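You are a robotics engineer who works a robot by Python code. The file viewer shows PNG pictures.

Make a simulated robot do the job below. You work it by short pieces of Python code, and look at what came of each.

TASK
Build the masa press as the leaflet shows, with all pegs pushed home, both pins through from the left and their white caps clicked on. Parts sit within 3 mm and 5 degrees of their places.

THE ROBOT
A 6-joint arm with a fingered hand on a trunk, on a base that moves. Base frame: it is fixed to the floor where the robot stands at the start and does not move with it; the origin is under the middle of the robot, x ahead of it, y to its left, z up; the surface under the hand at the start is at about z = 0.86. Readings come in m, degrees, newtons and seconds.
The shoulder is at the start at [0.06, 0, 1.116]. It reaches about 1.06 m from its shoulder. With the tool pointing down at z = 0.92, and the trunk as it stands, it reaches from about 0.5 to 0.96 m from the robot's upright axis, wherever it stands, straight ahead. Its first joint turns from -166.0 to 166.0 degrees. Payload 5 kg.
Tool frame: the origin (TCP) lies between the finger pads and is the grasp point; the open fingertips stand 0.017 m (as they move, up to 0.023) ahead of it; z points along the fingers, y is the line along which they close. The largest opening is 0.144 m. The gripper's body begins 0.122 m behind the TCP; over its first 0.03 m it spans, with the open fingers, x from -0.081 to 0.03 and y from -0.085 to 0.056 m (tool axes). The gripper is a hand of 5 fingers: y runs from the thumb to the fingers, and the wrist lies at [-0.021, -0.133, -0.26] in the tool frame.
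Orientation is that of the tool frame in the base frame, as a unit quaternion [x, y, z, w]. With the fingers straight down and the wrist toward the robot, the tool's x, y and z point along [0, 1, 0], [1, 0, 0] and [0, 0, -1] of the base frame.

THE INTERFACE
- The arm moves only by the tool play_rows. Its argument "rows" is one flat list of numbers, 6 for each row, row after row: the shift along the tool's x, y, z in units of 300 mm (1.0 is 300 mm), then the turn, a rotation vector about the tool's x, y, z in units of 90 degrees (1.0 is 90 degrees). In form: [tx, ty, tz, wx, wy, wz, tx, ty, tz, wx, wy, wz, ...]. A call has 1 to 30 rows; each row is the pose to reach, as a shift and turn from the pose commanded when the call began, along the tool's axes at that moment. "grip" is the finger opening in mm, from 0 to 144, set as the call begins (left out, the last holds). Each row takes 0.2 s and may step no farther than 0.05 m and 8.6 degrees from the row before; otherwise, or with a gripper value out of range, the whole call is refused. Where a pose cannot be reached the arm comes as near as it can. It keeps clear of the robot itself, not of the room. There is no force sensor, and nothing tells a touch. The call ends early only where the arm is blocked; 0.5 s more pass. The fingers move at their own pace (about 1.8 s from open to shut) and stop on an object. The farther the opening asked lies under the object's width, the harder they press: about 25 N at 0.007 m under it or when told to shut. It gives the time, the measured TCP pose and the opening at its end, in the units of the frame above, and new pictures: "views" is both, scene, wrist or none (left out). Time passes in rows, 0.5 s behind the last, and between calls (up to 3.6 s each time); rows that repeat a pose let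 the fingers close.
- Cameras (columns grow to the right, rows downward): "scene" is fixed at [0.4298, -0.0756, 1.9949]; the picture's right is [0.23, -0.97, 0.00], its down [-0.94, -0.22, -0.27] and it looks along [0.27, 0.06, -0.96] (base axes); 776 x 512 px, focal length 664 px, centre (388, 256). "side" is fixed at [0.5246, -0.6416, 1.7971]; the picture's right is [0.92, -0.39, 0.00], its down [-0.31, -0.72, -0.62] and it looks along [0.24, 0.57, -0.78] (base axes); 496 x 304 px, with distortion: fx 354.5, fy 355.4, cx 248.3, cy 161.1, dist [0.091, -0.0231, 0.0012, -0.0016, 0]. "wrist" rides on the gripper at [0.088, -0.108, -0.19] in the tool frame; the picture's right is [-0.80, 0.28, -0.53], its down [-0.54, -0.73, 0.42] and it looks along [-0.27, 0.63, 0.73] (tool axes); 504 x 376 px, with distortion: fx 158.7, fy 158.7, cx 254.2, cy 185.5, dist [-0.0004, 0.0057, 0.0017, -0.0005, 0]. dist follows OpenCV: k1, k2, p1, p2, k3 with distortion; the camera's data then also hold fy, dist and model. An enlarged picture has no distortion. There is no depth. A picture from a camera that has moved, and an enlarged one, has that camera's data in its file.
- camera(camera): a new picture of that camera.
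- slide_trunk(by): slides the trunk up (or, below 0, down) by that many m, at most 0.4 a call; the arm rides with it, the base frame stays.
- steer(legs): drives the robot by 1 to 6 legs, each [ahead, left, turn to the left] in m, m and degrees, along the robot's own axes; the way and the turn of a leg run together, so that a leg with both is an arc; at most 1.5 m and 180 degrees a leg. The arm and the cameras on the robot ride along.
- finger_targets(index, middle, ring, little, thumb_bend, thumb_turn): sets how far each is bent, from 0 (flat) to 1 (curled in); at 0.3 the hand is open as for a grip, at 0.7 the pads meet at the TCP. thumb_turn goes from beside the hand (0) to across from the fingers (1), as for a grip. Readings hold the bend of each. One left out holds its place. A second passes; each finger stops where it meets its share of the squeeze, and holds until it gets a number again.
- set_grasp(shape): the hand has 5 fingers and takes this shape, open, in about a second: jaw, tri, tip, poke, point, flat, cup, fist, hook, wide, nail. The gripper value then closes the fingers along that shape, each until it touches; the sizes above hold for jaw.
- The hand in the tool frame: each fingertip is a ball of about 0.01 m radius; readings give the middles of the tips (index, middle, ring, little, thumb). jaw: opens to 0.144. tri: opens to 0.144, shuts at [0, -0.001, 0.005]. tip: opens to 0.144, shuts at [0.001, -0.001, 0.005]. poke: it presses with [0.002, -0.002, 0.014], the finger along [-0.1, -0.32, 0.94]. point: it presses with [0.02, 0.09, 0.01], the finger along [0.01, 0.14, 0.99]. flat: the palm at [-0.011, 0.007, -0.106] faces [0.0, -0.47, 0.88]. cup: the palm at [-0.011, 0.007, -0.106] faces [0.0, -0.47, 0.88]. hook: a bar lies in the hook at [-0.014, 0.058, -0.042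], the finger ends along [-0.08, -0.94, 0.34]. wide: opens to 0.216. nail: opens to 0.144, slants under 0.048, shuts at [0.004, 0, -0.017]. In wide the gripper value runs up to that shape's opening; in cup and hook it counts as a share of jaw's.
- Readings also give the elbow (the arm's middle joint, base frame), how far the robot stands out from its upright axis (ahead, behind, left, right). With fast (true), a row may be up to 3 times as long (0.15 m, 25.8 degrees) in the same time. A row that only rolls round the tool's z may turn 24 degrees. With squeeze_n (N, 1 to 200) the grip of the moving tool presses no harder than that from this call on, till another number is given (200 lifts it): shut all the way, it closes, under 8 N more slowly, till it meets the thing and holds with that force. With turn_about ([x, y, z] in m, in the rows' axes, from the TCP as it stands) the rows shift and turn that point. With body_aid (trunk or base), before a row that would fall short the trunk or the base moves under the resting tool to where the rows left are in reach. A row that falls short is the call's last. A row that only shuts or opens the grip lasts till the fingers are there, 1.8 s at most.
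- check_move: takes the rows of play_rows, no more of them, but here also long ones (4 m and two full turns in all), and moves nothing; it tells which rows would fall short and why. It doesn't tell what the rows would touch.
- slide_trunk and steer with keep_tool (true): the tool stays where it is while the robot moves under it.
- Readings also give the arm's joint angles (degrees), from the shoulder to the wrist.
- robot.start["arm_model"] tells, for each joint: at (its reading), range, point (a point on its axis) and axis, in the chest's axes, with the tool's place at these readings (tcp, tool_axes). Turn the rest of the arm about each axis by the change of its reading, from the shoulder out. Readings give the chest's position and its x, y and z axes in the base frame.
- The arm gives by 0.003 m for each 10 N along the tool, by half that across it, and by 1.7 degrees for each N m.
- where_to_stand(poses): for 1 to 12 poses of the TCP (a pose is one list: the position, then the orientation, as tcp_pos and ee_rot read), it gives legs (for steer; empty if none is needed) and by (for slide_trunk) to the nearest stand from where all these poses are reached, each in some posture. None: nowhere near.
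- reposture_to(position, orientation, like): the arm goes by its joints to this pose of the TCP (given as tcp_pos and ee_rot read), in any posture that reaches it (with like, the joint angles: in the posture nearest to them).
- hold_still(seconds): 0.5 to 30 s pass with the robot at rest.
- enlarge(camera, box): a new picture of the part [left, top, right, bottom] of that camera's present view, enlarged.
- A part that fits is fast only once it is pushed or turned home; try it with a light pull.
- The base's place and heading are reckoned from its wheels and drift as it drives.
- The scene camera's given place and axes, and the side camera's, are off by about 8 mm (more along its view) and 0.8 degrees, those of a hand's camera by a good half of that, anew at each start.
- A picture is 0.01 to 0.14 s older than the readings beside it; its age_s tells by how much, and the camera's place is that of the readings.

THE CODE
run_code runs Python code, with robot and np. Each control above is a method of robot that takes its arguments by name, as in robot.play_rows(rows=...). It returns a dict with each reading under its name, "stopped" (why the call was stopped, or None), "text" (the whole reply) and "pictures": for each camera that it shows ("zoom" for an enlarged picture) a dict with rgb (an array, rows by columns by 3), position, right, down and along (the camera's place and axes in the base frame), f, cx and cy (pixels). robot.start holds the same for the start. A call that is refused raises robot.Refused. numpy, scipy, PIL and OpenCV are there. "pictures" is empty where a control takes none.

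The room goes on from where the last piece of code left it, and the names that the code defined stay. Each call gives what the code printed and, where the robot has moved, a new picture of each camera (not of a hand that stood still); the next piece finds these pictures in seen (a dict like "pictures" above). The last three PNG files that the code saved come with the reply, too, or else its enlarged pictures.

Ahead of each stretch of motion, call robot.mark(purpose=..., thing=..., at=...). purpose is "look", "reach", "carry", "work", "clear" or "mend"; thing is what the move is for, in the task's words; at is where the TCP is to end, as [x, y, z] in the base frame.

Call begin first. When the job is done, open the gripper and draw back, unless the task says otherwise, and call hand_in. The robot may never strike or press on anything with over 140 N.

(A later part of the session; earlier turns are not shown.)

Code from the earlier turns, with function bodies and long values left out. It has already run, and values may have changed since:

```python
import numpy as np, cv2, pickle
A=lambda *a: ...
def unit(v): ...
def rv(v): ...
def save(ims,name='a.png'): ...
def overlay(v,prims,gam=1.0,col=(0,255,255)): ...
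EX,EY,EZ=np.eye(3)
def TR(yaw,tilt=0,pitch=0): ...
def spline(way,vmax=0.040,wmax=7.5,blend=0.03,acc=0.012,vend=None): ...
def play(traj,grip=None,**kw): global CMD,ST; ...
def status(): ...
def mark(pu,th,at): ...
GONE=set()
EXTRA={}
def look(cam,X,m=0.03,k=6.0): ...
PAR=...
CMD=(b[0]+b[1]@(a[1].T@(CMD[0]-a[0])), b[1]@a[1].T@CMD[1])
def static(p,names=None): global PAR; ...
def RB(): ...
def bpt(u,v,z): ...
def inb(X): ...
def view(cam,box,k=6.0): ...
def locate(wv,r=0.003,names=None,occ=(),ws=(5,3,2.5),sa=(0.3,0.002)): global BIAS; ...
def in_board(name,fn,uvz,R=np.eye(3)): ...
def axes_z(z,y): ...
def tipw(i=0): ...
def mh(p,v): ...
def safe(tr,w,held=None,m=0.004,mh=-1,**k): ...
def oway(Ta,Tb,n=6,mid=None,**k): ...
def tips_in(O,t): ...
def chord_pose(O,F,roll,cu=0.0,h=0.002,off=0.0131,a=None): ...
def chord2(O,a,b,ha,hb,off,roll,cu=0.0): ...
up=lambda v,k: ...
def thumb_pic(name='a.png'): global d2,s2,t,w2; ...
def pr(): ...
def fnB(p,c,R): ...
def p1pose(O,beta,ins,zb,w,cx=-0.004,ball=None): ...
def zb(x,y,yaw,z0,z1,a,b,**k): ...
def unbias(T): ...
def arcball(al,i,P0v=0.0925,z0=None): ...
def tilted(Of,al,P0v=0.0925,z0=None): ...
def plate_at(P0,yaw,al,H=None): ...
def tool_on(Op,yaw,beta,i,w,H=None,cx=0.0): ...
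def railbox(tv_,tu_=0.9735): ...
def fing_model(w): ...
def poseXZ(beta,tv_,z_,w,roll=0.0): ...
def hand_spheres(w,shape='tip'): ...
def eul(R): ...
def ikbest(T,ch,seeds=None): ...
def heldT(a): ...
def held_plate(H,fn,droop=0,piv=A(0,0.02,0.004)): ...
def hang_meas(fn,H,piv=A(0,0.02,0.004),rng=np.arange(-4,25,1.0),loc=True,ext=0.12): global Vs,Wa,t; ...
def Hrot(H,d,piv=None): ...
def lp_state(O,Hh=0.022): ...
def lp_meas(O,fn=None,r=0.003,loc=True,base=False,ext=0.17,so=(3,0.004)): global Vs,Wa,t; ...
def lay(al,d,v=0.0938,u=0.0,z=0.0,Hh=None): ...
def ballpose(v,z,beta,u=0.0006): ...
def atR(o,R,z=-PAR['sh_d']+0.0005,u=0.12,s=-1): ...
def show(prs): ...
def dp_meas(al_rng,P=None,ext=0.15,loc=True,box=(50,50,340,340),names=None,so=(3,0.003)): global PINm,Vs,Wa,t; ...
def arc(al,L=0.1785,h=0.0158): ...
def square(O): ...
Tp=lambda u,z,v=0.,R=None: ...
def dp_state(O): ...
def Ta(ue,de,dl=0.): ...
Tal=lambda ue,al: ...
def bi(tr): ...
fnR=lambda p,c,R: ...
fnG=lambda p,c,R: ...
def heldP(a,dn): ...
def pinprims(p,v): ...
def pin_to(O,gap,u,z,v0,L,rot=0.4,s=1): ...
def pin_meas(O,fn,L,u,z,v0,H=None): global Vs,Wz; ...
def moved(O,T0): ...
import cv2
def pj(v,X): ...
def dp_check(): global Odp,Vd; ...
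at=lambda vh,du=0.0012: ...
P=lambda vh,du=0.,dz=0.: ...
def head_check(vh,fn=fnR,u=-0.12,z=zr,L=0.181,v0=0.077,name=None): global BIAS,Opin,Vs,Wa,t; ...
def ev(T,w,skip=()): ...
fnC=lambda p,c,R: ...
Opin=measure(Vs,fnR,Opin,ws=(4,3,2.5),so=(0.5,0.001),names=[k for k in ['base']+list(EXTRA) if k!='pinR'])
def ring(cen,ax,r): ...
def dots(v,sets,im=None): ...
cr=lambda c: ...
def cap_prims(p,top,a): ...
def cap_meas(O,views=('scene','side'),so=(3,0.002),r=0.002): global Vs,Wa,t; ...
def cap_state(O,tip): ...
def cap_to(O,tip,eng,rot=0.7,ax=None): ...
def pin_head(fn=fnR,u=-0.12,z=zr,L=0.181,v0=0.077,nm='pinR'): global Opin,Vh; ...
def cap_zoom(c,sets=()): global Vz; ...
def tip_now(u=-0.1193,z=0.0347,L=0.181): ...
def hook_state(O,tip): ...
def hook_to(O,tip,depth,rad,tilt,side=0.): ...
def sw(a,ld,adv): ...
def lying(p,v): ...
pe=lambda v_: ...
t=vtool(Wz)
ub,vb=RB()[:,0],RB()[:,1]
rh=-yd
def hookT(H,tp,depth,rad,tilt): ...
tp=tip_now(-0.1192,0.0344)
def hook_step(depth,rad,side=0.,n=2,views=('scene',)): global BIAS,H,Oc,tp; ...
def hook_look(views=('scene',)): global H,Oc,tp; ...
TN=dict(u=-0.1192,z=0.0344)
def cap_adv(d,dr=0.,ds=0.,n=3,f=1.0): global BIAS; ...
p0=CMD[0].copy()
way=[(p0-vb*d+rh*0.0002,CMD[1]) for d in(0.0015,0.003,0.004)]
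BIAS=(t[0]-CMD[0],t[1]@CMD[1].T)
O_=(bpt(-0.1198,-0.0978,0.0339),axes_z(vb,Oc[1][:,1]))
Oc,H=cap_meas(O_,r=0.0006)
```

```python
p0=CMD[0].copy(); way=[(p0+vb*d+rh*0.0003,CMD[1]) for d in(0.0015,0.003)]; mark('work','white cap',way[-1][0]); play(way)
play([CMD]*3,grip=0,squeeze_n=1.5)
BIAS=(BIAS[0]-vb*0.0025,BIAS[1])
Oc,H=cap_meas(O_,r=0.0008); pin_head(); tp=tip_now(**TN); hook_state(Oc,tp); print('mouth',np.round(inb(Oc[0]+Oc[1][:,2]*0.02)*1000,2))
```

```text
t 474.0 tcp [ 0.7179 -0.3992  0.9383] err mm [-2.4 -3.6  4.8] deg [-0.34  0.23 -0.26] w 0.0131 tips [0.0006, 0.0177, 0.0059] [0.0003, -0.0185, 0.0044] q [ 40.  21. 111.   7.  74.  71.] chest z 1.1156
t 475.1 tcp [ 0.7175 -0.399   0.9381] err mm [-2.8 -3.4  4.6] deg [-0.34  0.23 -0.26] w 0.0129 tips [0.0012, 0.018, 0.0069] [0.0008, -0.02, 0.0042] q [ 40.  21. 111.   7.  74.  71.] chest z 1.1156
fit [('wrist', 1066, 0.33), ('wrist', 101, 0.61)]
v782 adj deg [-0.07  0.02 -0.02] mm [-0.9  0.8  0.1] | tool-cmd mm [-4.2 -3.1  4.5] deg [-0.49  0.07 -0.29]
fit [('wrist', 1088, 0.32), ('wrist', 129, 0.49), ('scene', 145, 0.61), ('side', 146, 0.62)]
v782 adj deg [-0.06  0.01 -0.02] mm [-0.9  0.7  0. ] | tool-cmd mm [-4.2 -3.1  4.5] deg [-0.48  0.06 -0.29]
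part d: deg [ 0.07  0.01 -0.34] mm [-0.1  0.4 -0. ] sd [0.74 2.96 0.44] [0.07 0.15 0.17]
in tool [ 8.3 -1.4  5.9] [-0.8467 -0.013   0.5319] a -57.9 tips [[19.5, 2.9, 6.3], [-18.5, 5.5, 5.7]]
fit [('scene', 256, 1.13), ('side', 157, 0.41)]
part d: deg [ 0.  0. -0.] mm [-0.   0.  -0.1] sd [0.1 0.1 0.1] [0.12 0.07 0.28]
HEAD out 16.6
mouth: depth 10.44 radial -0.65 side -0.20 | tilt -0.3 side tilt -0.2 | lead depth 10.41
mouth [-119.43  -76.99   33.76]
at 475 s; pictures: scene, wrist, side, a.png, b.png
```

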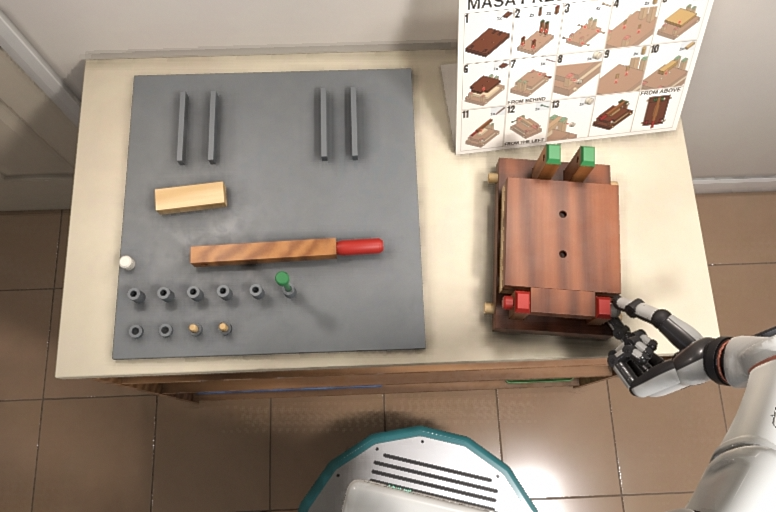

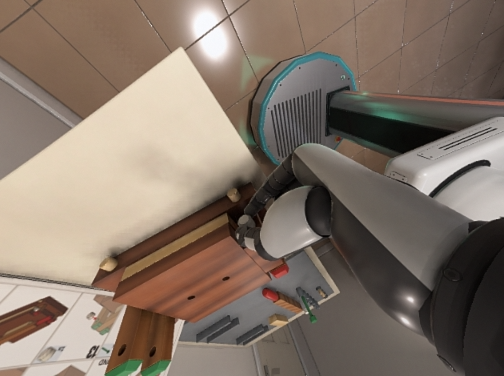

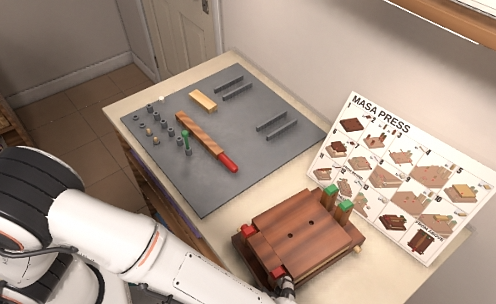

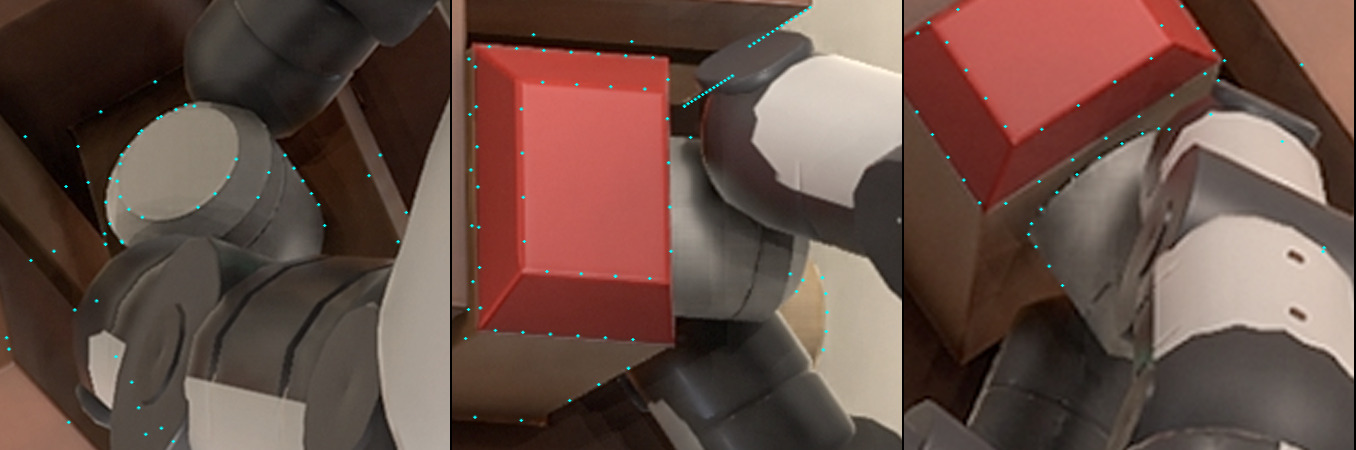

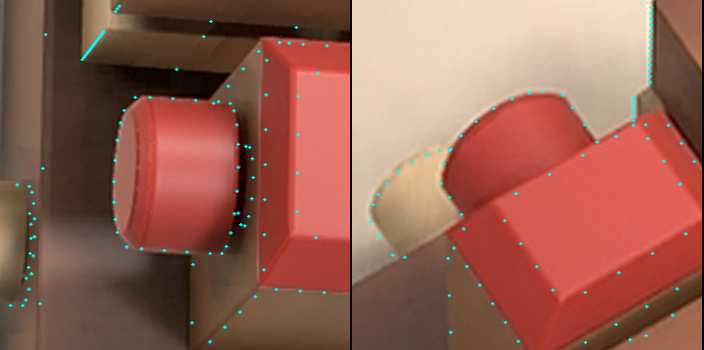

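```python
Ocap=Oc; mark('clear','white cap',CMD[0]-vb*0.025)
play([CMD],grip=25)
Wa=view('wrist',[60,30,340,340],3.0); t=locate([Wa],r=0.002,occ=fnC(PAR,*Ocap)); tips_in(Ocap,t); c=bpt(-0.1195,-0.09,0.034)
save([look(k,c,0.035,k=6).around(c,0.03,450).rgb for k in('wrist','scene','side')],'a.png')
```

```text
t 476.6 tcp [ 0.7182 -0.399   0.9387] err mm [-2.1 -3.4  5.2] deg [-0.34  0.23 -0.26] w 0.0274 tips [0.0009, 0.023, 0.0055] [0.0009, -0.0246, 0.0045] q [ 39.  21. 111.   7.  74.  72.] chest z 1.1156
fit [('wrist', 1063, 0.33)]
v788 adj deg [ 0.02 -0.04  0.02] mm [ 0.3  0.8 -0.4] | tool-cmd mm [-4.  -2.4  4.2] deg [-0.47  0.03 -0.27]
tips in part [[24.5, 3.7, 6.5], [-4.2, 74.0, -21.8], [-7.5, 94.6, -7.2], [-10.0, 111.3, 1.2], [-23.1, 4.8, 6.6]]
at 477 s; pictures: scene, wrist, side, a.png
```

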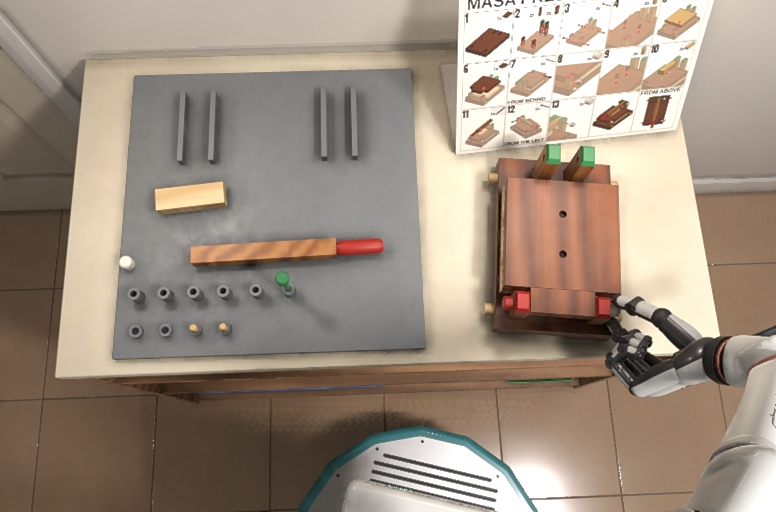

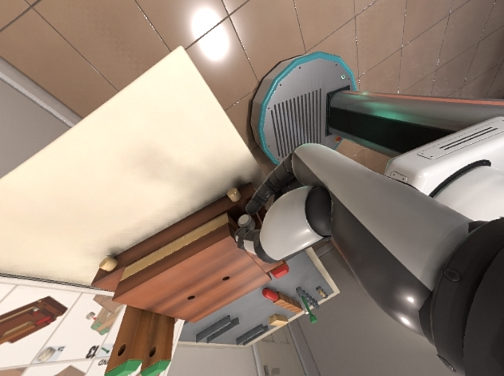

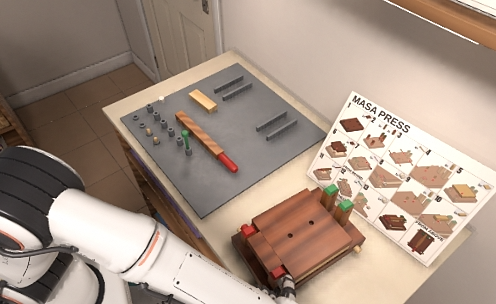

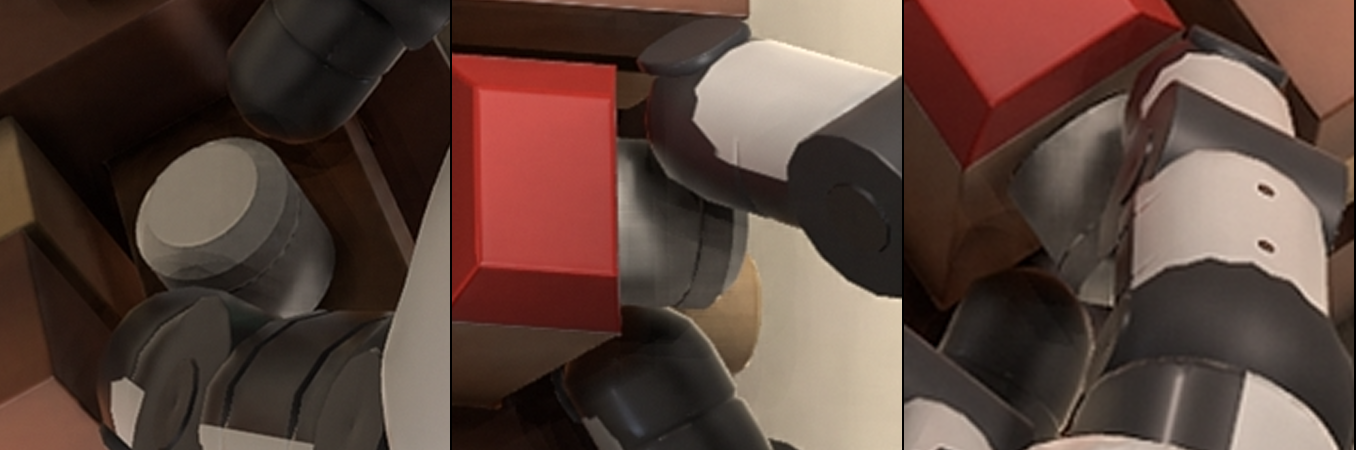

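```python
BIAS=(t[0]-CMD[0],t[1]@CMD[1].T); in_board('capR',fnC,inb(Ocap[0]),RB().T@Ocap[1])
Rw=TR(PAR['b_yaw']-90+2.4); pw=bpt(-0.1195,-0.002,0.037)-Rw@A(0.0045,0,-0.015); print(ev((pw,Rw),0.03))
zt=CMD[1][:,2]; b1=(CMD[0]-zt*0.012-vb*0.004,CMD[1]); b2=(CMD[0]-zt*0.035-vb*0.012+EZ*0.012,CMD[1])
w=oway(b2,(pw+EZ*0.078,Rw),n=7,mid=bpt(-0.135,-0.07,0.105),qb=A(-6,8,121,-64,68,96.))
tr=spline([tuple(CMD),b1]+w,vmax=0.035,wmax=8,blend=0.012,acc=0.008)
r=safe(bi(tr),0.027,m=0.0005,frm=bi([CMD])[0])
mark('reach','white cap',pw); play(tr)
ST=robot.set_grasp(shape='wide'); status(); print(np.round(A(ST['fingertips'])*1000,1),ST['bend'])
BIAS=(A(-0.003,-0.003,0.005),np.eye(3)); Wa=view('wrist',[60,30,340,376],3.0); t=locate([Wa],r=0.005); BIAS=(t[0]-CMD[0],t[1]@CMD[1].T)
c=bpt(-0.12,0,0.10); save([look('side',c,0.17,k=4).around(c,0.16,700).rgb,look('scene',c,0.17,k=4).around(c,0.16,700).rgb],'a.png')
```

```text
m30 [ -5  11 127 -66  60 104] ok hand dpB -20 arm postRL 171
rows 18 | hand [('capR', 2, 0), ('postRR', 6, 0), ('base', 7, 0), ('pinR', 9, 0)] | held [] | ik bad [] | q end [ -5.   2. 123. -64.  70.  90.] max dq [4. 2. 3. 7. 3. 3.] min|q5| 70.0
t 481.1 tcp [ 0.704  -0.3106  1.003 ] err mm [-1.4 -2.2  3.3] deg [-0.51  0.52 -0.06] w 0.0273 tips [0.0009, 0.023, 0.0055] [-0.0007, -0.0243, 0.0037] q [ -5.   2. 123. -64.  70.  89.] chest z 1.1147
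t 482.0 tcp [ 0.7037 -0.3108  1.0032] err mm [-1.7 -2.4  3.5] deg [-0.5   0.41 -0.06] w 0.2049 tips [0.0043, 0.1151, -0.0226] [-0.0033, -0.1174, -0.0186] q [ -5.   2. 123. -64.  70.  89.] chest z 1.1147
[[   4.3  115.1  -22.6]
 [ -16.2  114.   -21.8]
 [ -41.6  112.2  -25.8]
 [ -65.6  102.7  -44.3]
 [  -3.3 -117.4  -18.6]] [0.15, 0.17, 0.16, 0.09, 0.0, 1.0]
fit [('wrist', 490, 0.39)]
v792 adj deg [-0.47  0.53  0.11] mm [ 1.4  0.1 -0.9] | tool-cmd mm [-1.6 -2.9  4.1] deg [-0.47  0.53  0.11]
at 482 s; pictures: scene, wrist, side, a.png
```

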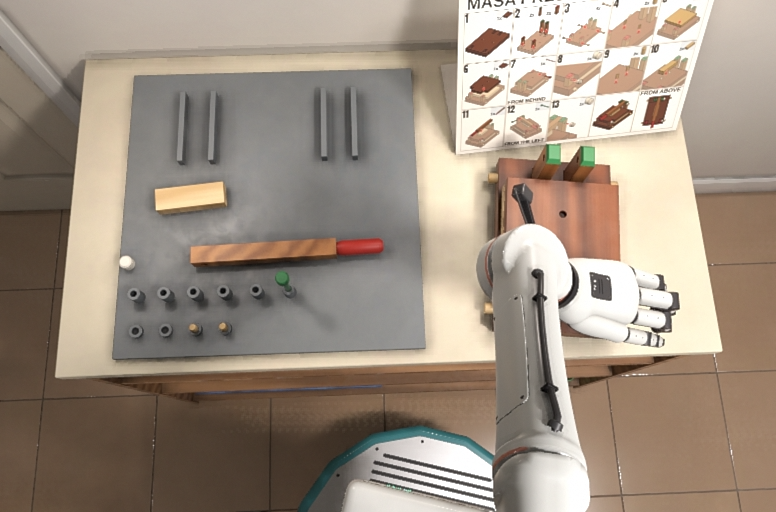

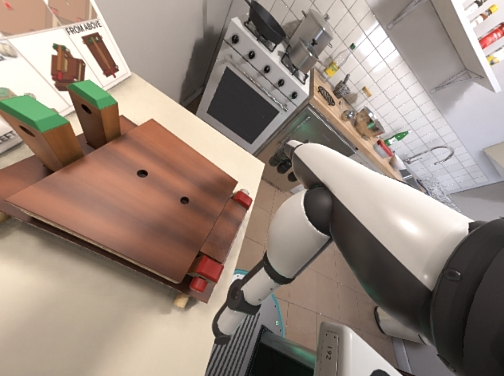

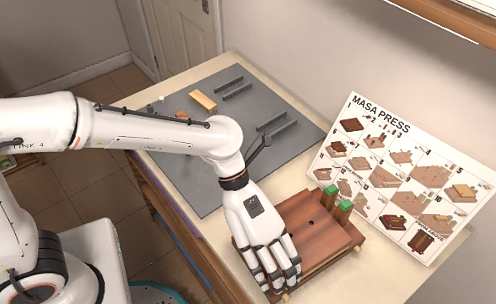

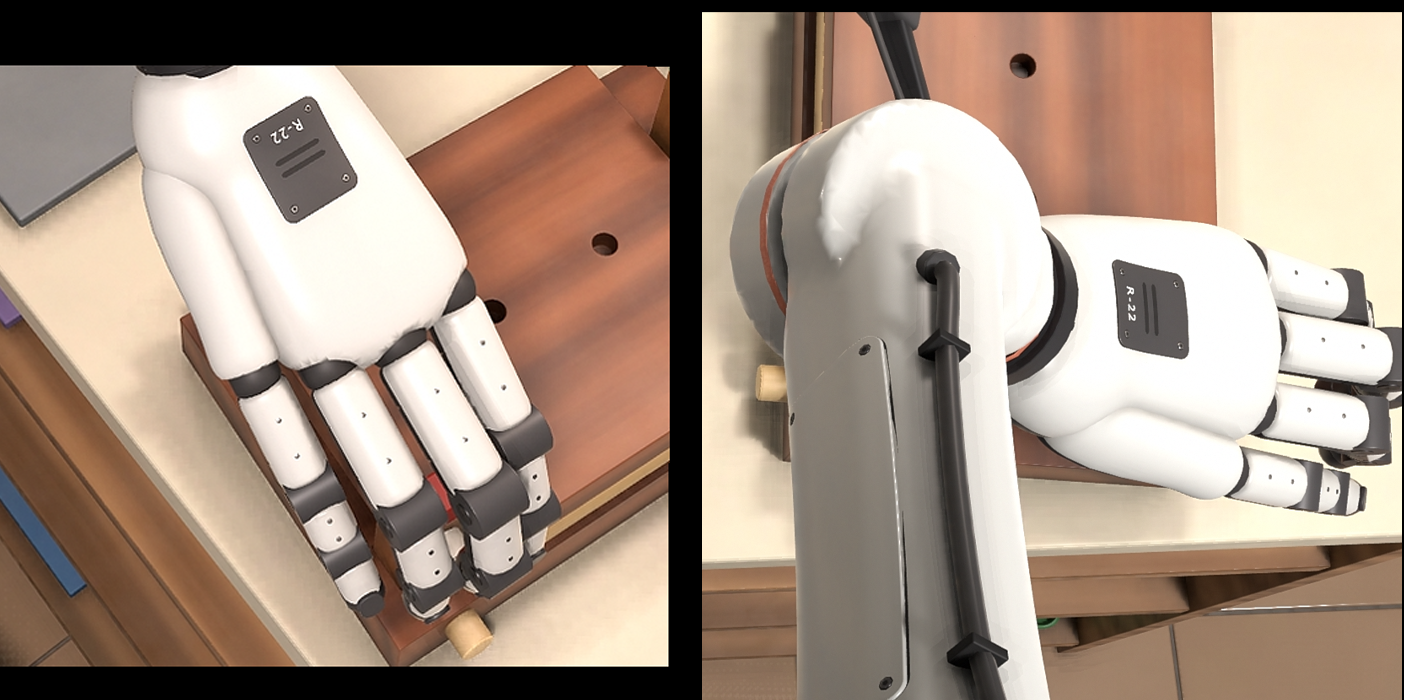

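```python
T=(CMD[0]-EZ*0.058-BIAS[0]*[1,1,0],CMD[1]); tr=spline([tuple(CMD),T],vmax=0.02,acc=0.008); mark('reach','white cap',T[0]); play(tr,grip=202,squeeze_n=200)
Wa=view('wrist',[60,30,340,376],3.0); t=locate([Wa],r=0.003); BIAS=(t[0]-CMD[0],t[1]@CMD[1].T)
print(np.round(A(ST['fingertips'])*1000,1),ST['bend'])
for i in range(5): print(i,np.round(inb(tipw(i))*1000,1))
def wide_look():
    global V4
    cL,cR=bpt(-0.12,0.095,0.045),bpt(-0.12,-0.095,0.045); V4=[look('wrist',cL,0.045,k=6),look('wrist',cR,0.045,k=6),look('side',cR,0.045,k=6)]
    save([overlay(v.around(c_,0.04,480),static(PAR),0.7) for v,c_ in zip(V4,(cL,cR,cR))],'a.png')
wide_look()
```

```text
t 483.6 tcp [ 0.7041 -0.3092  0.9451] err mm [-2.9 -3.7  3.4] deg [-0.39  0.42 -0.06] w 0.2021 tips [0.0085, 0.1116, -0.0177] [-0.0001, -0.1108, -0.0171] q [ -5.   8. 126. -65.  63.  99.] chest z 1.1147
fit [('wrist', 419, 0.48)]
v795 adj deg [ 0.03  0.06 -0.13] mm [-1.7 -0.7  0. ] | tool-cmd mm [-3.3 -3.6  4.1] deg [-0.44  0.6  -0.01]
[[   8.5  111.6  -17.7]
 [ -16.6  112.3  -16. ]
 [ -38.9  111.5  -21.7]
 [ -63.9  106.8  -48.8]
 [  -0.1 -110.8  -17.1]] [0.18, 0.18, 0.16, 0.03, 0.0, 1.0]
0 [-112.5 -113.6   64.4]
1 [-137.5 -115.4   63. ]
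2 [-159.8 -115.5   68.9]
3 [-184.7 -111.7   96.3]
4 [-130.4  108.2   62.6]
at 484 s; pictures: scene, wrist, side, a.png
```

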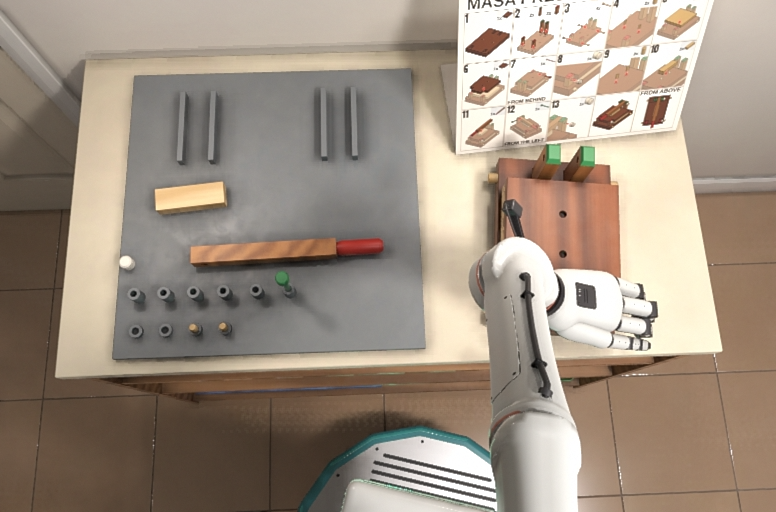

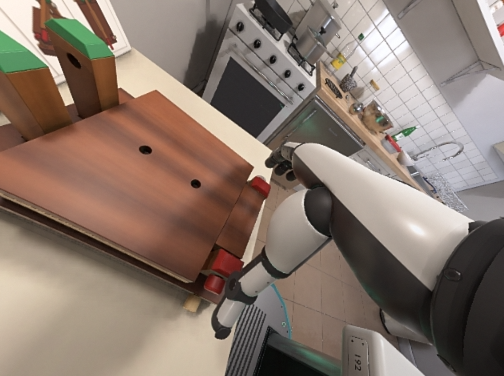

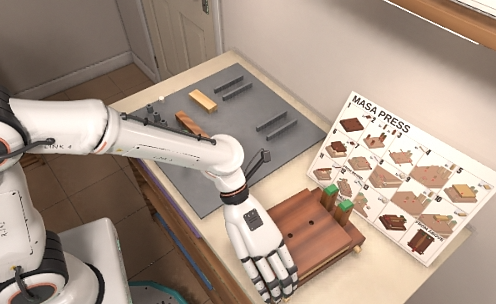

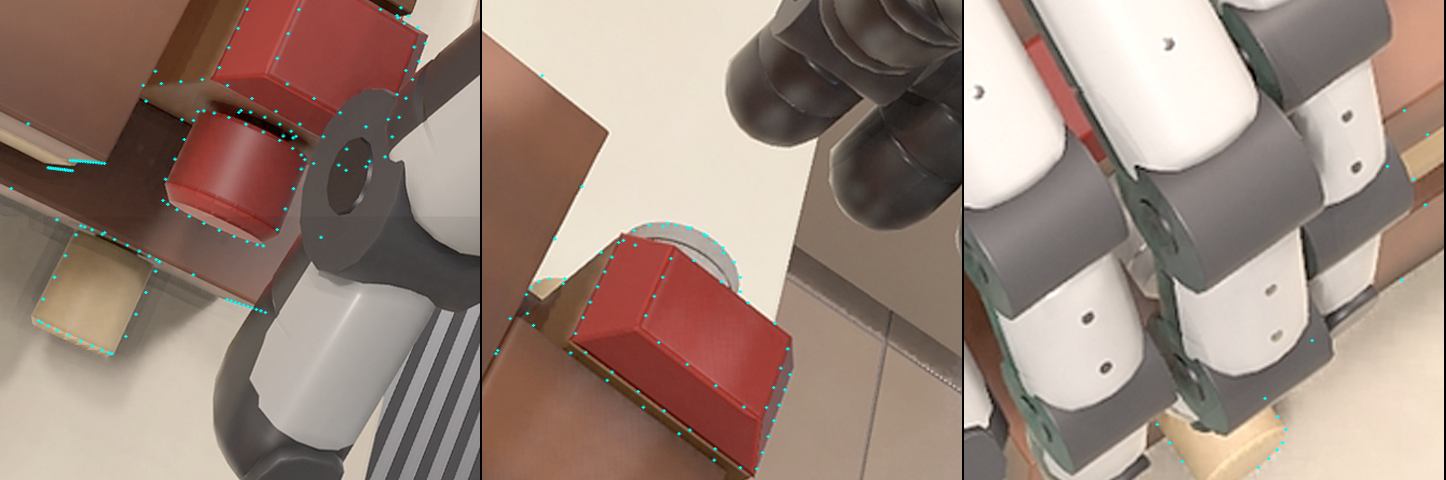

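```python
def align_tips(Pi,Pt):
    a,b=tipw(0),tipw(4); d0=unit(b-a); d1=unit(Pt-Pi); w=np.cross(d0,d1); M=rv(unit(w)*np.arcsin(np.linalg.norm(w)))
    return (M@(CMD[0]-(a+b)/2)+(Pi+Pt)/2,M@CMD[1])
T=align_tips(bpt(-0.1192,-0.113,0.0425),bpt(-0.119,0.1095,0.0455))
mid=(T[0]+EZ*0.016,T[1]); tr=spline([tuple(CMD),mid,T],vmax=0.007,wmax=3,acc=0.004); mark('reach','white cap',T[0]); play(tr)
Wa=view('wrist',[60,30,340,376],3.0); t=locate([Wa],r=0.003); BIAS=(t[0]-CMD[0],t[1]@CMD[1].T)
for i in range(5): print(i,np.round(inb(tipw(i))*1000,1))
wide_look()
```

```text
t 485.0 tcp [ 0.708  -0.3073  0.9268] err mm [-1.3 -3.7  4.5] deg [-0.55  0.41  0.  ] w 0.2023 tips [0.0085, 0.1116, -0.0177] [-0.0002, -0.1131, -0.019] q [ -5.  12. 124. -64.  64. 102.] chest z 1.1147
fit [('wrist', 345, 0.51)]
v799 adj deg [-0.11 -0.17  0.15] mm [1.5 0.  0.2] | tool-cmd mm [-1.8 -3.6  4.4] deg [-0.56  0.42  0.14]
0 [-117.2 -113.4   43.2]
1 [-142.4 -113.1   41.7]
2 [-164.6 -111.6   47.6]
3 [-189.6 -107.1   75.3]
4 [-117.6  111.4   47.3]
at 485 s; pictures: scene, wrist, side, a.png
```

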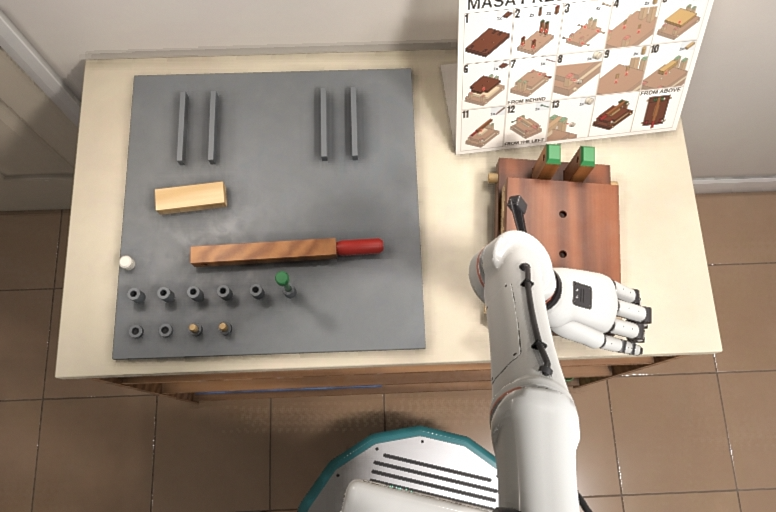

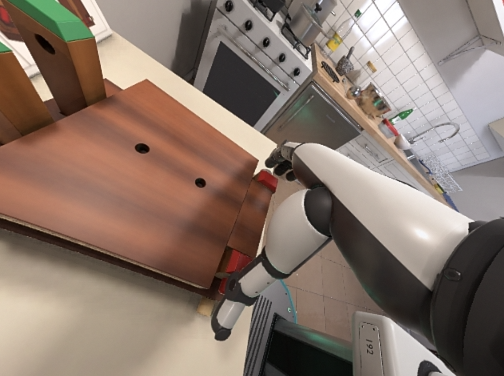

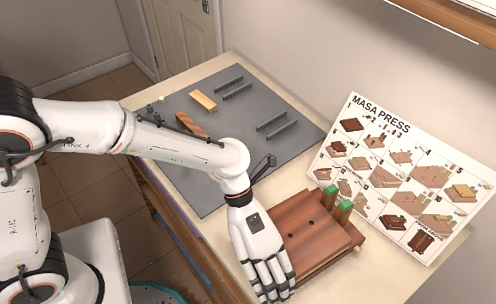

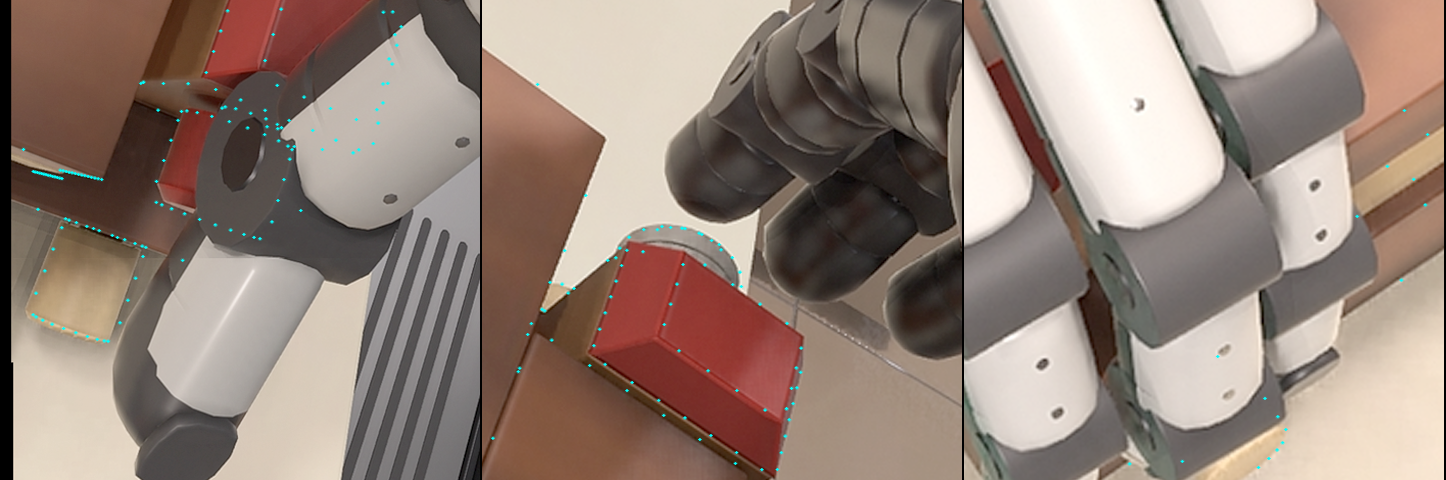

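```python
def rectify(v,u0,vr,zr_,ppm=6):
    vv,zz=np.meshgrid(np.arange(vr[0],vr[1],-0.001/ppm),np.arange(zr_[1],zr_[0],-0.001/ppm)); P=bpt(0,0,0)+u0*RB()[:,0]+vv.reshape(-1,1)*RB()[:,1]+zz.reshape(-1,1)*EZ
    q=pj(v,P).astype(np.float32); im=cv2.remap(v.rgb,q[:,0].reshape(vv.shape),q[:,1].reshape(vv.shape),cv2.INTER_LINEAR); im=(255*(im/255.)**0.7).astype(np.uint8)
    f=lambda a,b:(int((vr[0]-a)*1000*ppm),int((zr_[1]-b)*1000*ppm))
    return im,f
Wt=view('wrist',[190,200,330,350],6)
ims=[]
for u0 in(-0.118,-0.107):
    im,f=rectify(Wt,u0,(0.135,0.035),(0.01,0.13))
    for poly in([(0.0765,0),(0.0765,0.05),(0.074,0.058),(0.056,0.058),(0.053,0.05),(0.053,0)],[(0.0796,0.023),(0.0916,0.023),(0.0936,0.025),(0.0936,0.043),(0.0916,0.045),(0.0796,0.045),(0.0796,0.023)]):
        cv2.polylines(im,[np.int32([f(*p) for p in poly])],False,(0,255,255),1)
    cv2.circle(im,f(*inb(tipw(4))[1:]),3,(255,255,0),-1); ims.append(im)
save(ims,'a.png')
```

```text
at 485 s; pictures: a.png
```

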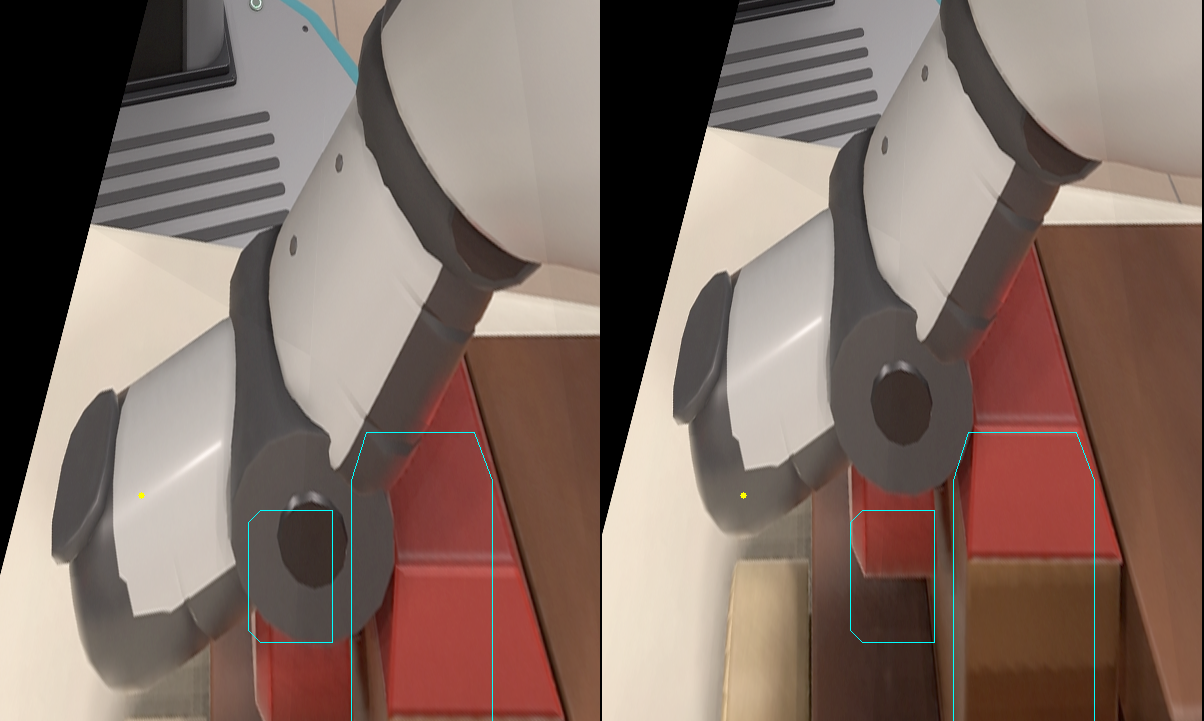

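```python
T=(CMD[0]+EZ*0.036+vb*0.015,CMD[1]); tr=spline([tuple(CMD),(CMD[0]+EZ*0.02+vb*0.003,CMD[1]),T],vmax=0.015,acc=0.006); mark('mend','white cap',T[0]); play(tr)
ST=robot.finger_targets(index=0.09,middle=0.07,ring=0.07,little=0.05,thumb_bend=0.16,thumb_turn=1.0); status(); print(np.round(A(ST['fingertips'])*1000,1),ST['bend'])
Wa=view('wrist',[60,30,340,376],3.0); t=locate([Wa],r=0.003); BIAS=(t[0]-CMD[0],t[1]@CMD[1].T)
for i in range(5): print(i,np.round(inb(tipw(i))*1000,1))
def thumb_profile(du=0.011,zr_=(0.01,0.15)):
    Wt=view('wrist',[190,190,330,350],6); im,f=rectify(Wt,inb(tipw(4))[0]+du,(0.135,0.035),zr_,5); vh=inb(Opin[0])[1]
    for poly in([(0.0765,0),(0.0765,0.05),(0.074,0.058),(0.056,0.058),(0.053,0.05),(0.053,0)],[(vh-.014,0.023),(vh-.002,0.023),(vh,0.025),(vh,0.043),(vh-.002,0.045),(vh-.014,0.045),(vh-.014,0.023)]):
        cv2.polylines(im,[np.int32([f(*p) for p in poly])],False,(0,255,255),1)
    cv2.circle(im,f(*inb(tipw(4))[1:]),3,(255,255,0),-1); return im
c=bpt(-0.12,-0.09,0.09); save([thumb_profile(),look('wrist',c,0.08,k=6).around(c,0.07,700).rgb],'a.png')
```

```text
t 486.5 tcp [ 0.7063 -0.2911  0.9625] err mm [-0.6 -2.3  4.2] deg [-0.65  0.29  0.  ] w 0.201 tips [0.0085, 0.1116, -0.0177] [-0.0001, -0.1109, -0.0185] q [ -7.   8. 122. -63.  70.  98.] chest z 1.1146
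t 487.8 tcp [ 0.7062 -0.2913  0.9627] err mm [-0.7 -2.5  4.4] deg [-0.66  0.4   0.  ] w 0.1961 tips [0.0135, 0.1106, -0.0133] [0.0055, -0.0991, -0.0043] q [ -7.   8. 122. -63.  70.  98.] chest z 1.1147
[[ 13.5 110.6 -13.3]
 [-15.7 107.6  -6.8]
 [-43.2 110.7 -14.2]
 [-73.4 105.2 -47.6]
 [  5.5 -99.1  -4.3]] [0.17, 0.2, 0.16, 0.04, 0.18, 0.97]
fit [('wrist', 415, 0.5)]
v804 adj deg [-0.    0.16 -0.01] mm [0.4 0.4 1.2] | tool-cmd mm [-1.4 -3.1  5.5] deg [-0.56  0.58  0.13]
0 [-111.8  -97.1   75.8]
1 [-140.9  -93.    69.7]
2 [-168.4  -95.1   77.4]
3 [-198.   -89.   111.3]
4 [-112.1  112.8   69.6]
at 488 s; pictures: scene, wrist, side, a.png
```

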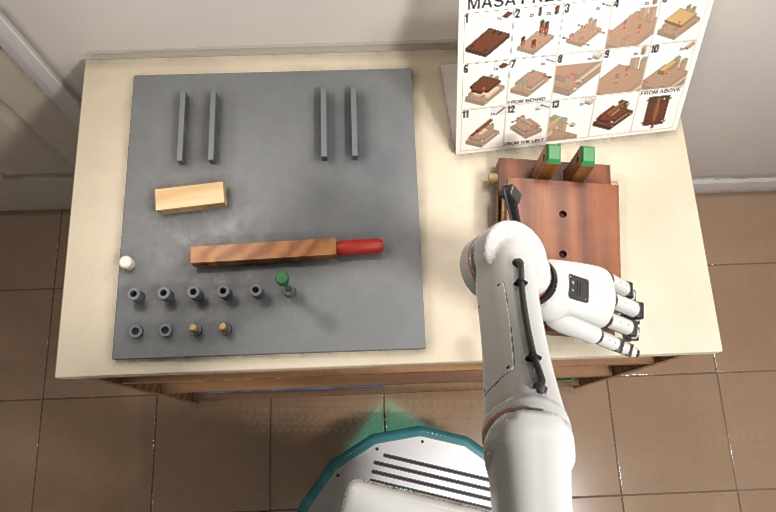

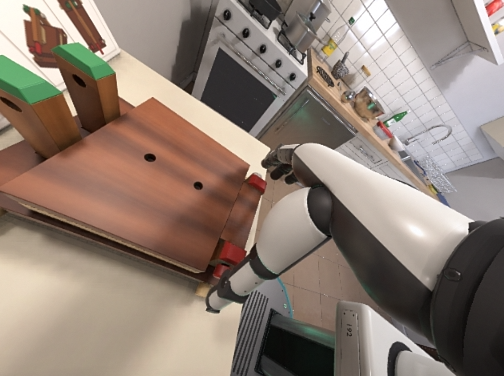

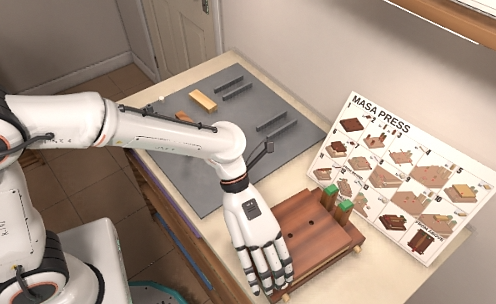

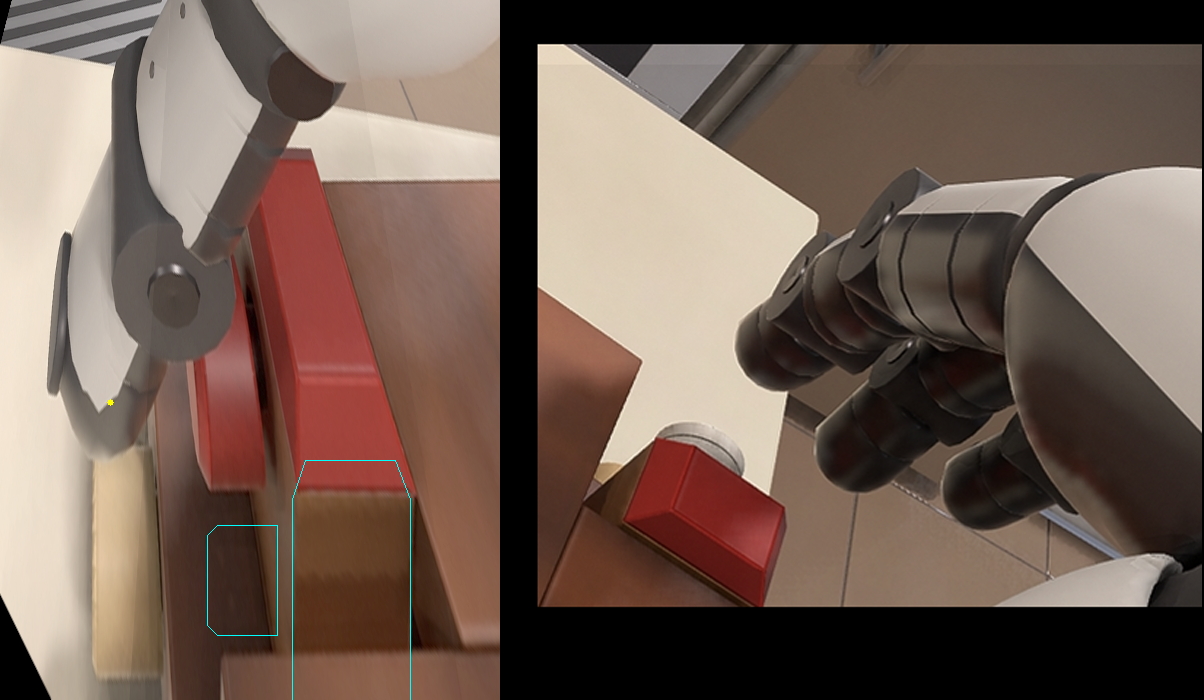

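```python
import inspect
print(ST['text'])
r=robot.camera(camera='scene'); print(r['text']); print(r.keys())
print('CMD',CMD,'BIAS',BIAS)
wide_look()
```

```text
clock: 487.8
tcp_pos: [0.7075, -0.2906, 0.9627]
ee_rot: [0.998, 0.061, -0.005, -0.005]
width: 0.1961
shape: fingers
bend: [0.17, 0.2, 0.16, 0.04, 0.18, 0.97]
fingertips: [[0.0135, 0.1106, -0.0133], [-0.0157, 0.1076, -0.0068], [-0.0432, 0.1107, -0.0142], [-0.0734, 0.1052, -0.0476], [0.0055, -0.0991, -0.0043]]
joint angles: [-7.1, 7.8, 0.0, 122.5, -62.8, 69.5, 97.5]
elbow: [0.3351, -0.2099, 1.4612]
trunk travel left (down, up): [-0.525, 0.065]
robot x, y, heading: [0.1895, -0.2197, 0.5]
stands out: [0.609, 0.319, 0.319, 0.319]
chest position: [0.1906, -0.2208, 1.1147]
chest axes: [[1.0, 0.0068, -0.0007], [-0.0068, 1.0, -0.0004], [0.0007, 0.0004, 1.0]]
taken
dict_keys(['stopped', 'text', 'taken', 'pictures'])
CMD (array([ 0.7069, -0.2889,  0.9583]), array([[ 0.9926,  0.121 , -0.0036],
       [ 0.1211, -0.9924,  0.0209],
       [-0.001 , -0.0212, -0.9998]])) BIAS (array([-0.0014, -0.0031,  0.0055]), array([[ 0.9999, -0.0024,  0.0101],
       [ 0.0023,  0.9999,  0.0099],
       [-0.0101, -0.0098,  0.9999]]))
at 488 s; pictures: a.png
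```

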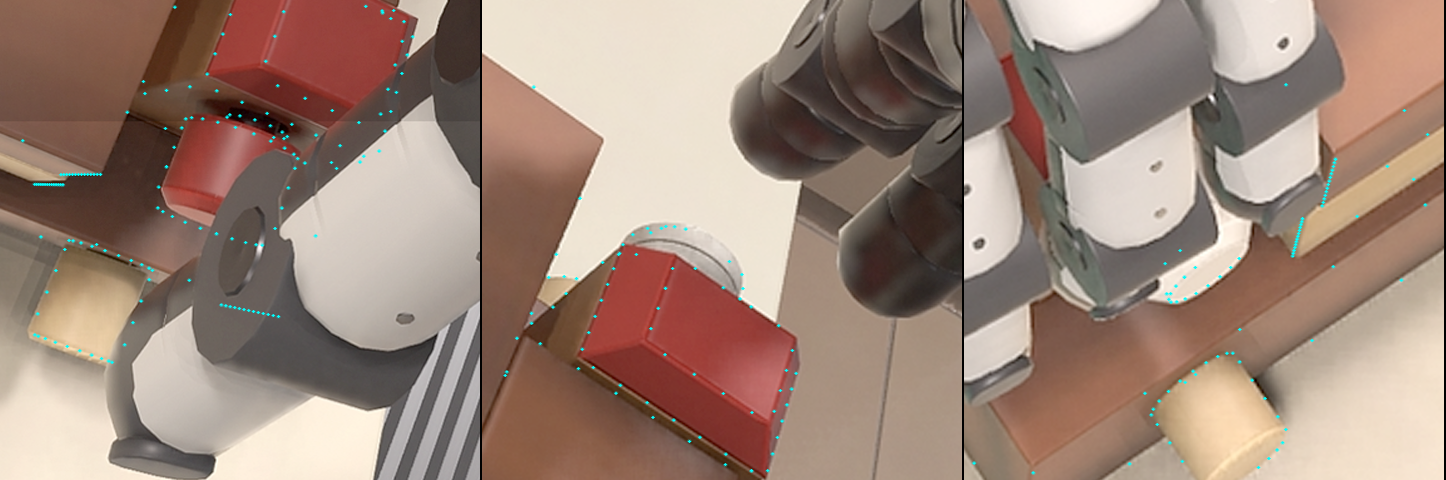

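```python
from PIL import Image
ims=[robot.camera(camera=k)['pictures'][k]['rgb'] for k in('scene','side','wrist')]
Image.fromarray(ims[0]).resize((1164,768)).save('s1.png')
v=look('side',bpt(-0.12,0,0.06),0.16,k=4); Image.fromarray(v.rgb).save('s2.png')
v=look('scene',bpt(-0.12,0,0.06),0.16,k=4); Image.fromarray(v.rgb).save('s3.png')
print(PAR); print(EXTRA.keys()); print(GONE)
```

```text
{'tz': np.float64(0.8599768583605312), 'mz': np.float64(0.8701641093060226), 'b_top': np.float64(0.8997476820939552), 'lp_z0': np.float64(0.8835284504929304), 'lp_z1': np.float64(0.9136769413486989), 'dp_z0': np.float64(0.8834768851446761), 'dp_z1': np.float64(0.9176194115072803), 'tg_z0': np.float64(0.8834671408685291), 'tg_z1': np.float64(0.9089943125382608), 'k_z1': np.float64(0.8935502786029617), 'l_z1': np.float64(0.8975025589978387), 'b_x': np.float64(0.8274516681804016), 'b_y': np.float64(-0.2864166330510549), 'b_yaw': np.float64(9.210999403464715), 'b_L': np.float64(0.31000188689378155), 'b_W': np.float64(0.2000036574024202), 'lp_x': np.float64(0.8850861666706491), 'lp_y': np.float64(0.40112088695807296), 'lp_yaw': 23.93, 'lp_L': np.float64(0.1899950041838228), 'lp_W': np.float64(0.18999811752833723), 'dp_x': np.float64(0.9726807377380704), 'dp_y': np.float64(0.13747575767316006), 'dp_yaw': np.float64(15.03), 'dp_L': np.float64(0.18999886409248926), 'dp_W': np.float64(0.19000549008167117), 'k_x': np.float64(0.7687322218115457), 'k_y': np.float64(0.3584309899525072), 'k_yaw': 20.25, 'k_L': np.float64(0.0396501679135315), 'k_W': np.float64(0.11999080970050129), 'l_x': np.float64(0.7004722965049628), 'l_y': np.float64(0.20250961372399592), 'l_yaw': np.float64(16.82611869814105), 'l_L': np.float64(0.029510893699064424), 'l_W': np.float64(0.24999562278163834), 'm_x': np.float64(0.792495267265607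), 'm_y': np.float64(0.21875732550160606), 'm_yaw': np.float64(15.050051462966103), 'm_L': np.float64(0.5355068512989514), 'm_W': np.float64(0.5298133696637856), 'g_u': np.float64(0.12001043861962822), 'g_v': np.float64(0.028004562044185208), 'r_u': np.float64(-0.12002665742346343), 'r_v': np.float64(0.06501452114912586), 'm_a': np.float64(0.037341798815651465), 'm_b': np.float64(0.02530819431579916), 'd_u': np.float64(-0.00012639259638063484), 'd_v': np.float64(0.05001129978127139), 'd_r': np.float64(0.006485104306800775), 'dp_h1': np.float64(0.035001599140227595), 'dp_h2': np.float64(-0.03500778170766137), 'tg_L': np.float64(0.04113190610176978), 'tg_W': np.float64(0.10390631767552186), 'po_a': np.float64(0.03549547568420077), 'po_b': np.float64(0.023701604446547918), 'po_c': np.float64(0.008132627013138062), 'po_ta': np.float64(0.023517819748774878), 'po_tb': np.float64(0.017811945940473844), 'po_h0': np.float64(0.014462621156208865), 'po_r': np.float64(0.0057996042463650125), 'G_H': np.float64(0.13182163412760092), 'R_H': np.float64(0.07999733930527766), 'G_h1': np.float64(0.11634526774835659), 'R_h1': np.float64(0.06538634484786553), 'G1_x': np.float64(0.7463492234811399), 'G1_y': np.float64(0.2328256132164669), 'G1_yaw': np.float64(100.9537132728463), 'G2_x': np.float64(0.6451773181608094), 'G2_y': np.float64(-0.06216681649352882), 'G2_yaw': np.float64(73.56256985247863), 'R1_x': np.float64(0.8127536871806254), 'R1_y': np.float64(0.006898248589695061), 'R1_yaw': np.float64(-0.6141282210956337), 'R2_x': np.float64(0.5766815755939028), 'R2_y': np.float64(0.10009850196738247), 'R2_yaw': np.float64(94.95489885845626), 'pg_hl': 0.016, 'pg_hr': np.float64(0.00897155182249859), 'pg_r': np.float64(0.004992796336992985), 'pg_L': 0.091, 'rp_hl': 0.014, 'rp_hr': np.float64(0.010833607272750267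), 'rp_r': np.float64(0.00496687684864629), 'rp_L': 0.181, 'gp_hl': 0.014, 'gp_hr': np.float64(0.01105370079707542), 'gp_r': np.float64(0.004883833052596869), 'gp_L': 0.106, 'dw_r': 0.0059, 'dw_L': 0.026, 'cp_r': np.float64(0.010995173068556022), 'cp_L': 0.02, 'ho_r': np.float64(0.010694901426730689), 'ho_h': np.float64(0.029264079295474168), 'hd_r': np.float64(0.011081347512210717), 'hd_h': np.float64(0.008806254659081175), 'ho_ri': 0.0065, 'p1_x': np.float64(0.5766843978673696), 'p1_y': np.float64(0.39434167733370196), 'p2_x': np.float64(0.5896647806421135), 'p2_y': np.float64(0.3458957959278899), 'p3_x': np.float64(0.602713229799778), 'p3_y': np.float64(0.29746679304767315), 'p4_x': np.float64(0.6157436490489077), 'p4_y': np.float64(0.2490633857222163), 'rpin_x': np.float64(0.6301332590632326), 'rpin_y': np.float64(0.1958713677144275), 'gpin_x': np.float64(0.6443958744871529), 'gpin_y': np.float64(0.14263405139710794), 'd1_x': np.float64(0.5185417724391866), 'd1_y': np.float64(0.37859241709503905), 'd2_x': np.float64(0.5314986287634849), 'd2_y': np.float64(0.3301322382729598), 'd3_x': np.float64(0.5445031274732052), 'd3_y': np.float64(0.28174564998253915), 'd4_x': np.float64(0.5575480489355956), 'd4_y': np.float64(0.2333420509282585), 'cap1_x': np.float64(0.6894057916793799), 'cap1_y': np.float64(0.44586246501913934), 'cap2_x': np.float64(0.6289534745174118), 'cap2_y': np.float64(0.4320971596304742), 'pg_z': np.float64(0.9615401340769655), 'rp_z': np.float64(1.0509280642189307), 'gp_z': np.float64(0.9762868446459061), 'dw_z': np.float64(0.895348542422119), 'cp_z': 0.89, 'b_H': np.float64(0.03817802769216432), 'sh_d': np.float64(0.015292727172848812), 'sh_r': np.float64(0.0057775606210589085), 'lp_H': np.float64(0.021370698861614836), 'dp_H': 0.0258, 'k_H': np.float64(0.02331662037904147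), 'l_H': np.float64(0.027549811515449513), 'th_u': np.float64(-0.12081964607013207), 'th_d': np.float64(0.012789532200734921), 'th_r': np.float64(0.005633491121206299), 'lh_r': np.float64(0.013446281613425868), 'lh_L': 0.08, 'lo_u': np.float64(0.10574398963586663), 'lo_d': np.float64(0.013867477841445791), 'lo_r': np.float64(0.00563486841976017), 'w0rx': np.float64(-0.00042956044376261357), 'w0ry': np.float64(-0.0005000134268843757), 'w0rz': np.float64(0.0007006121881316809), 'w0tx': np.float64(6.833638881737048e-05), 'w0ty': np.float64(-0.00011885674918844911), 'w0tz': np.float64(0.0006467104158858563), 'w1rx': np.float64(0.0013844714856954016), 'w1ry': np.float64(0.00044100331306600073), 'w1rz': np.float64(0.00046547789334094267), 'w1tx': np.float64(-1.7202994739818784e-05), 'w1ty': np.float64(-8.985455001453128e-07), 'w1tz': np.float64(-0.0005226494271263995), 'pg_ch': 0.001, 'dw_ch': 0.0019}
dict_keys(['postRR', 'postRL', 'postGL', 'postGR', 'pegRn', 'pegRf', 'pegLf', 'pegLn', 'railR', 'railL', 'lpB', 'dpB', 'pinR', 'capR'])
{'dp', 'R1', 'p3', 'cap1', 'p2', 'p4', 'R2', 'G2', 'p1', 'rpin', 'd2', 'G1', 'lp', 'd1'}
at 488 s; pictures: s1.png, s2.png, s3.png
```

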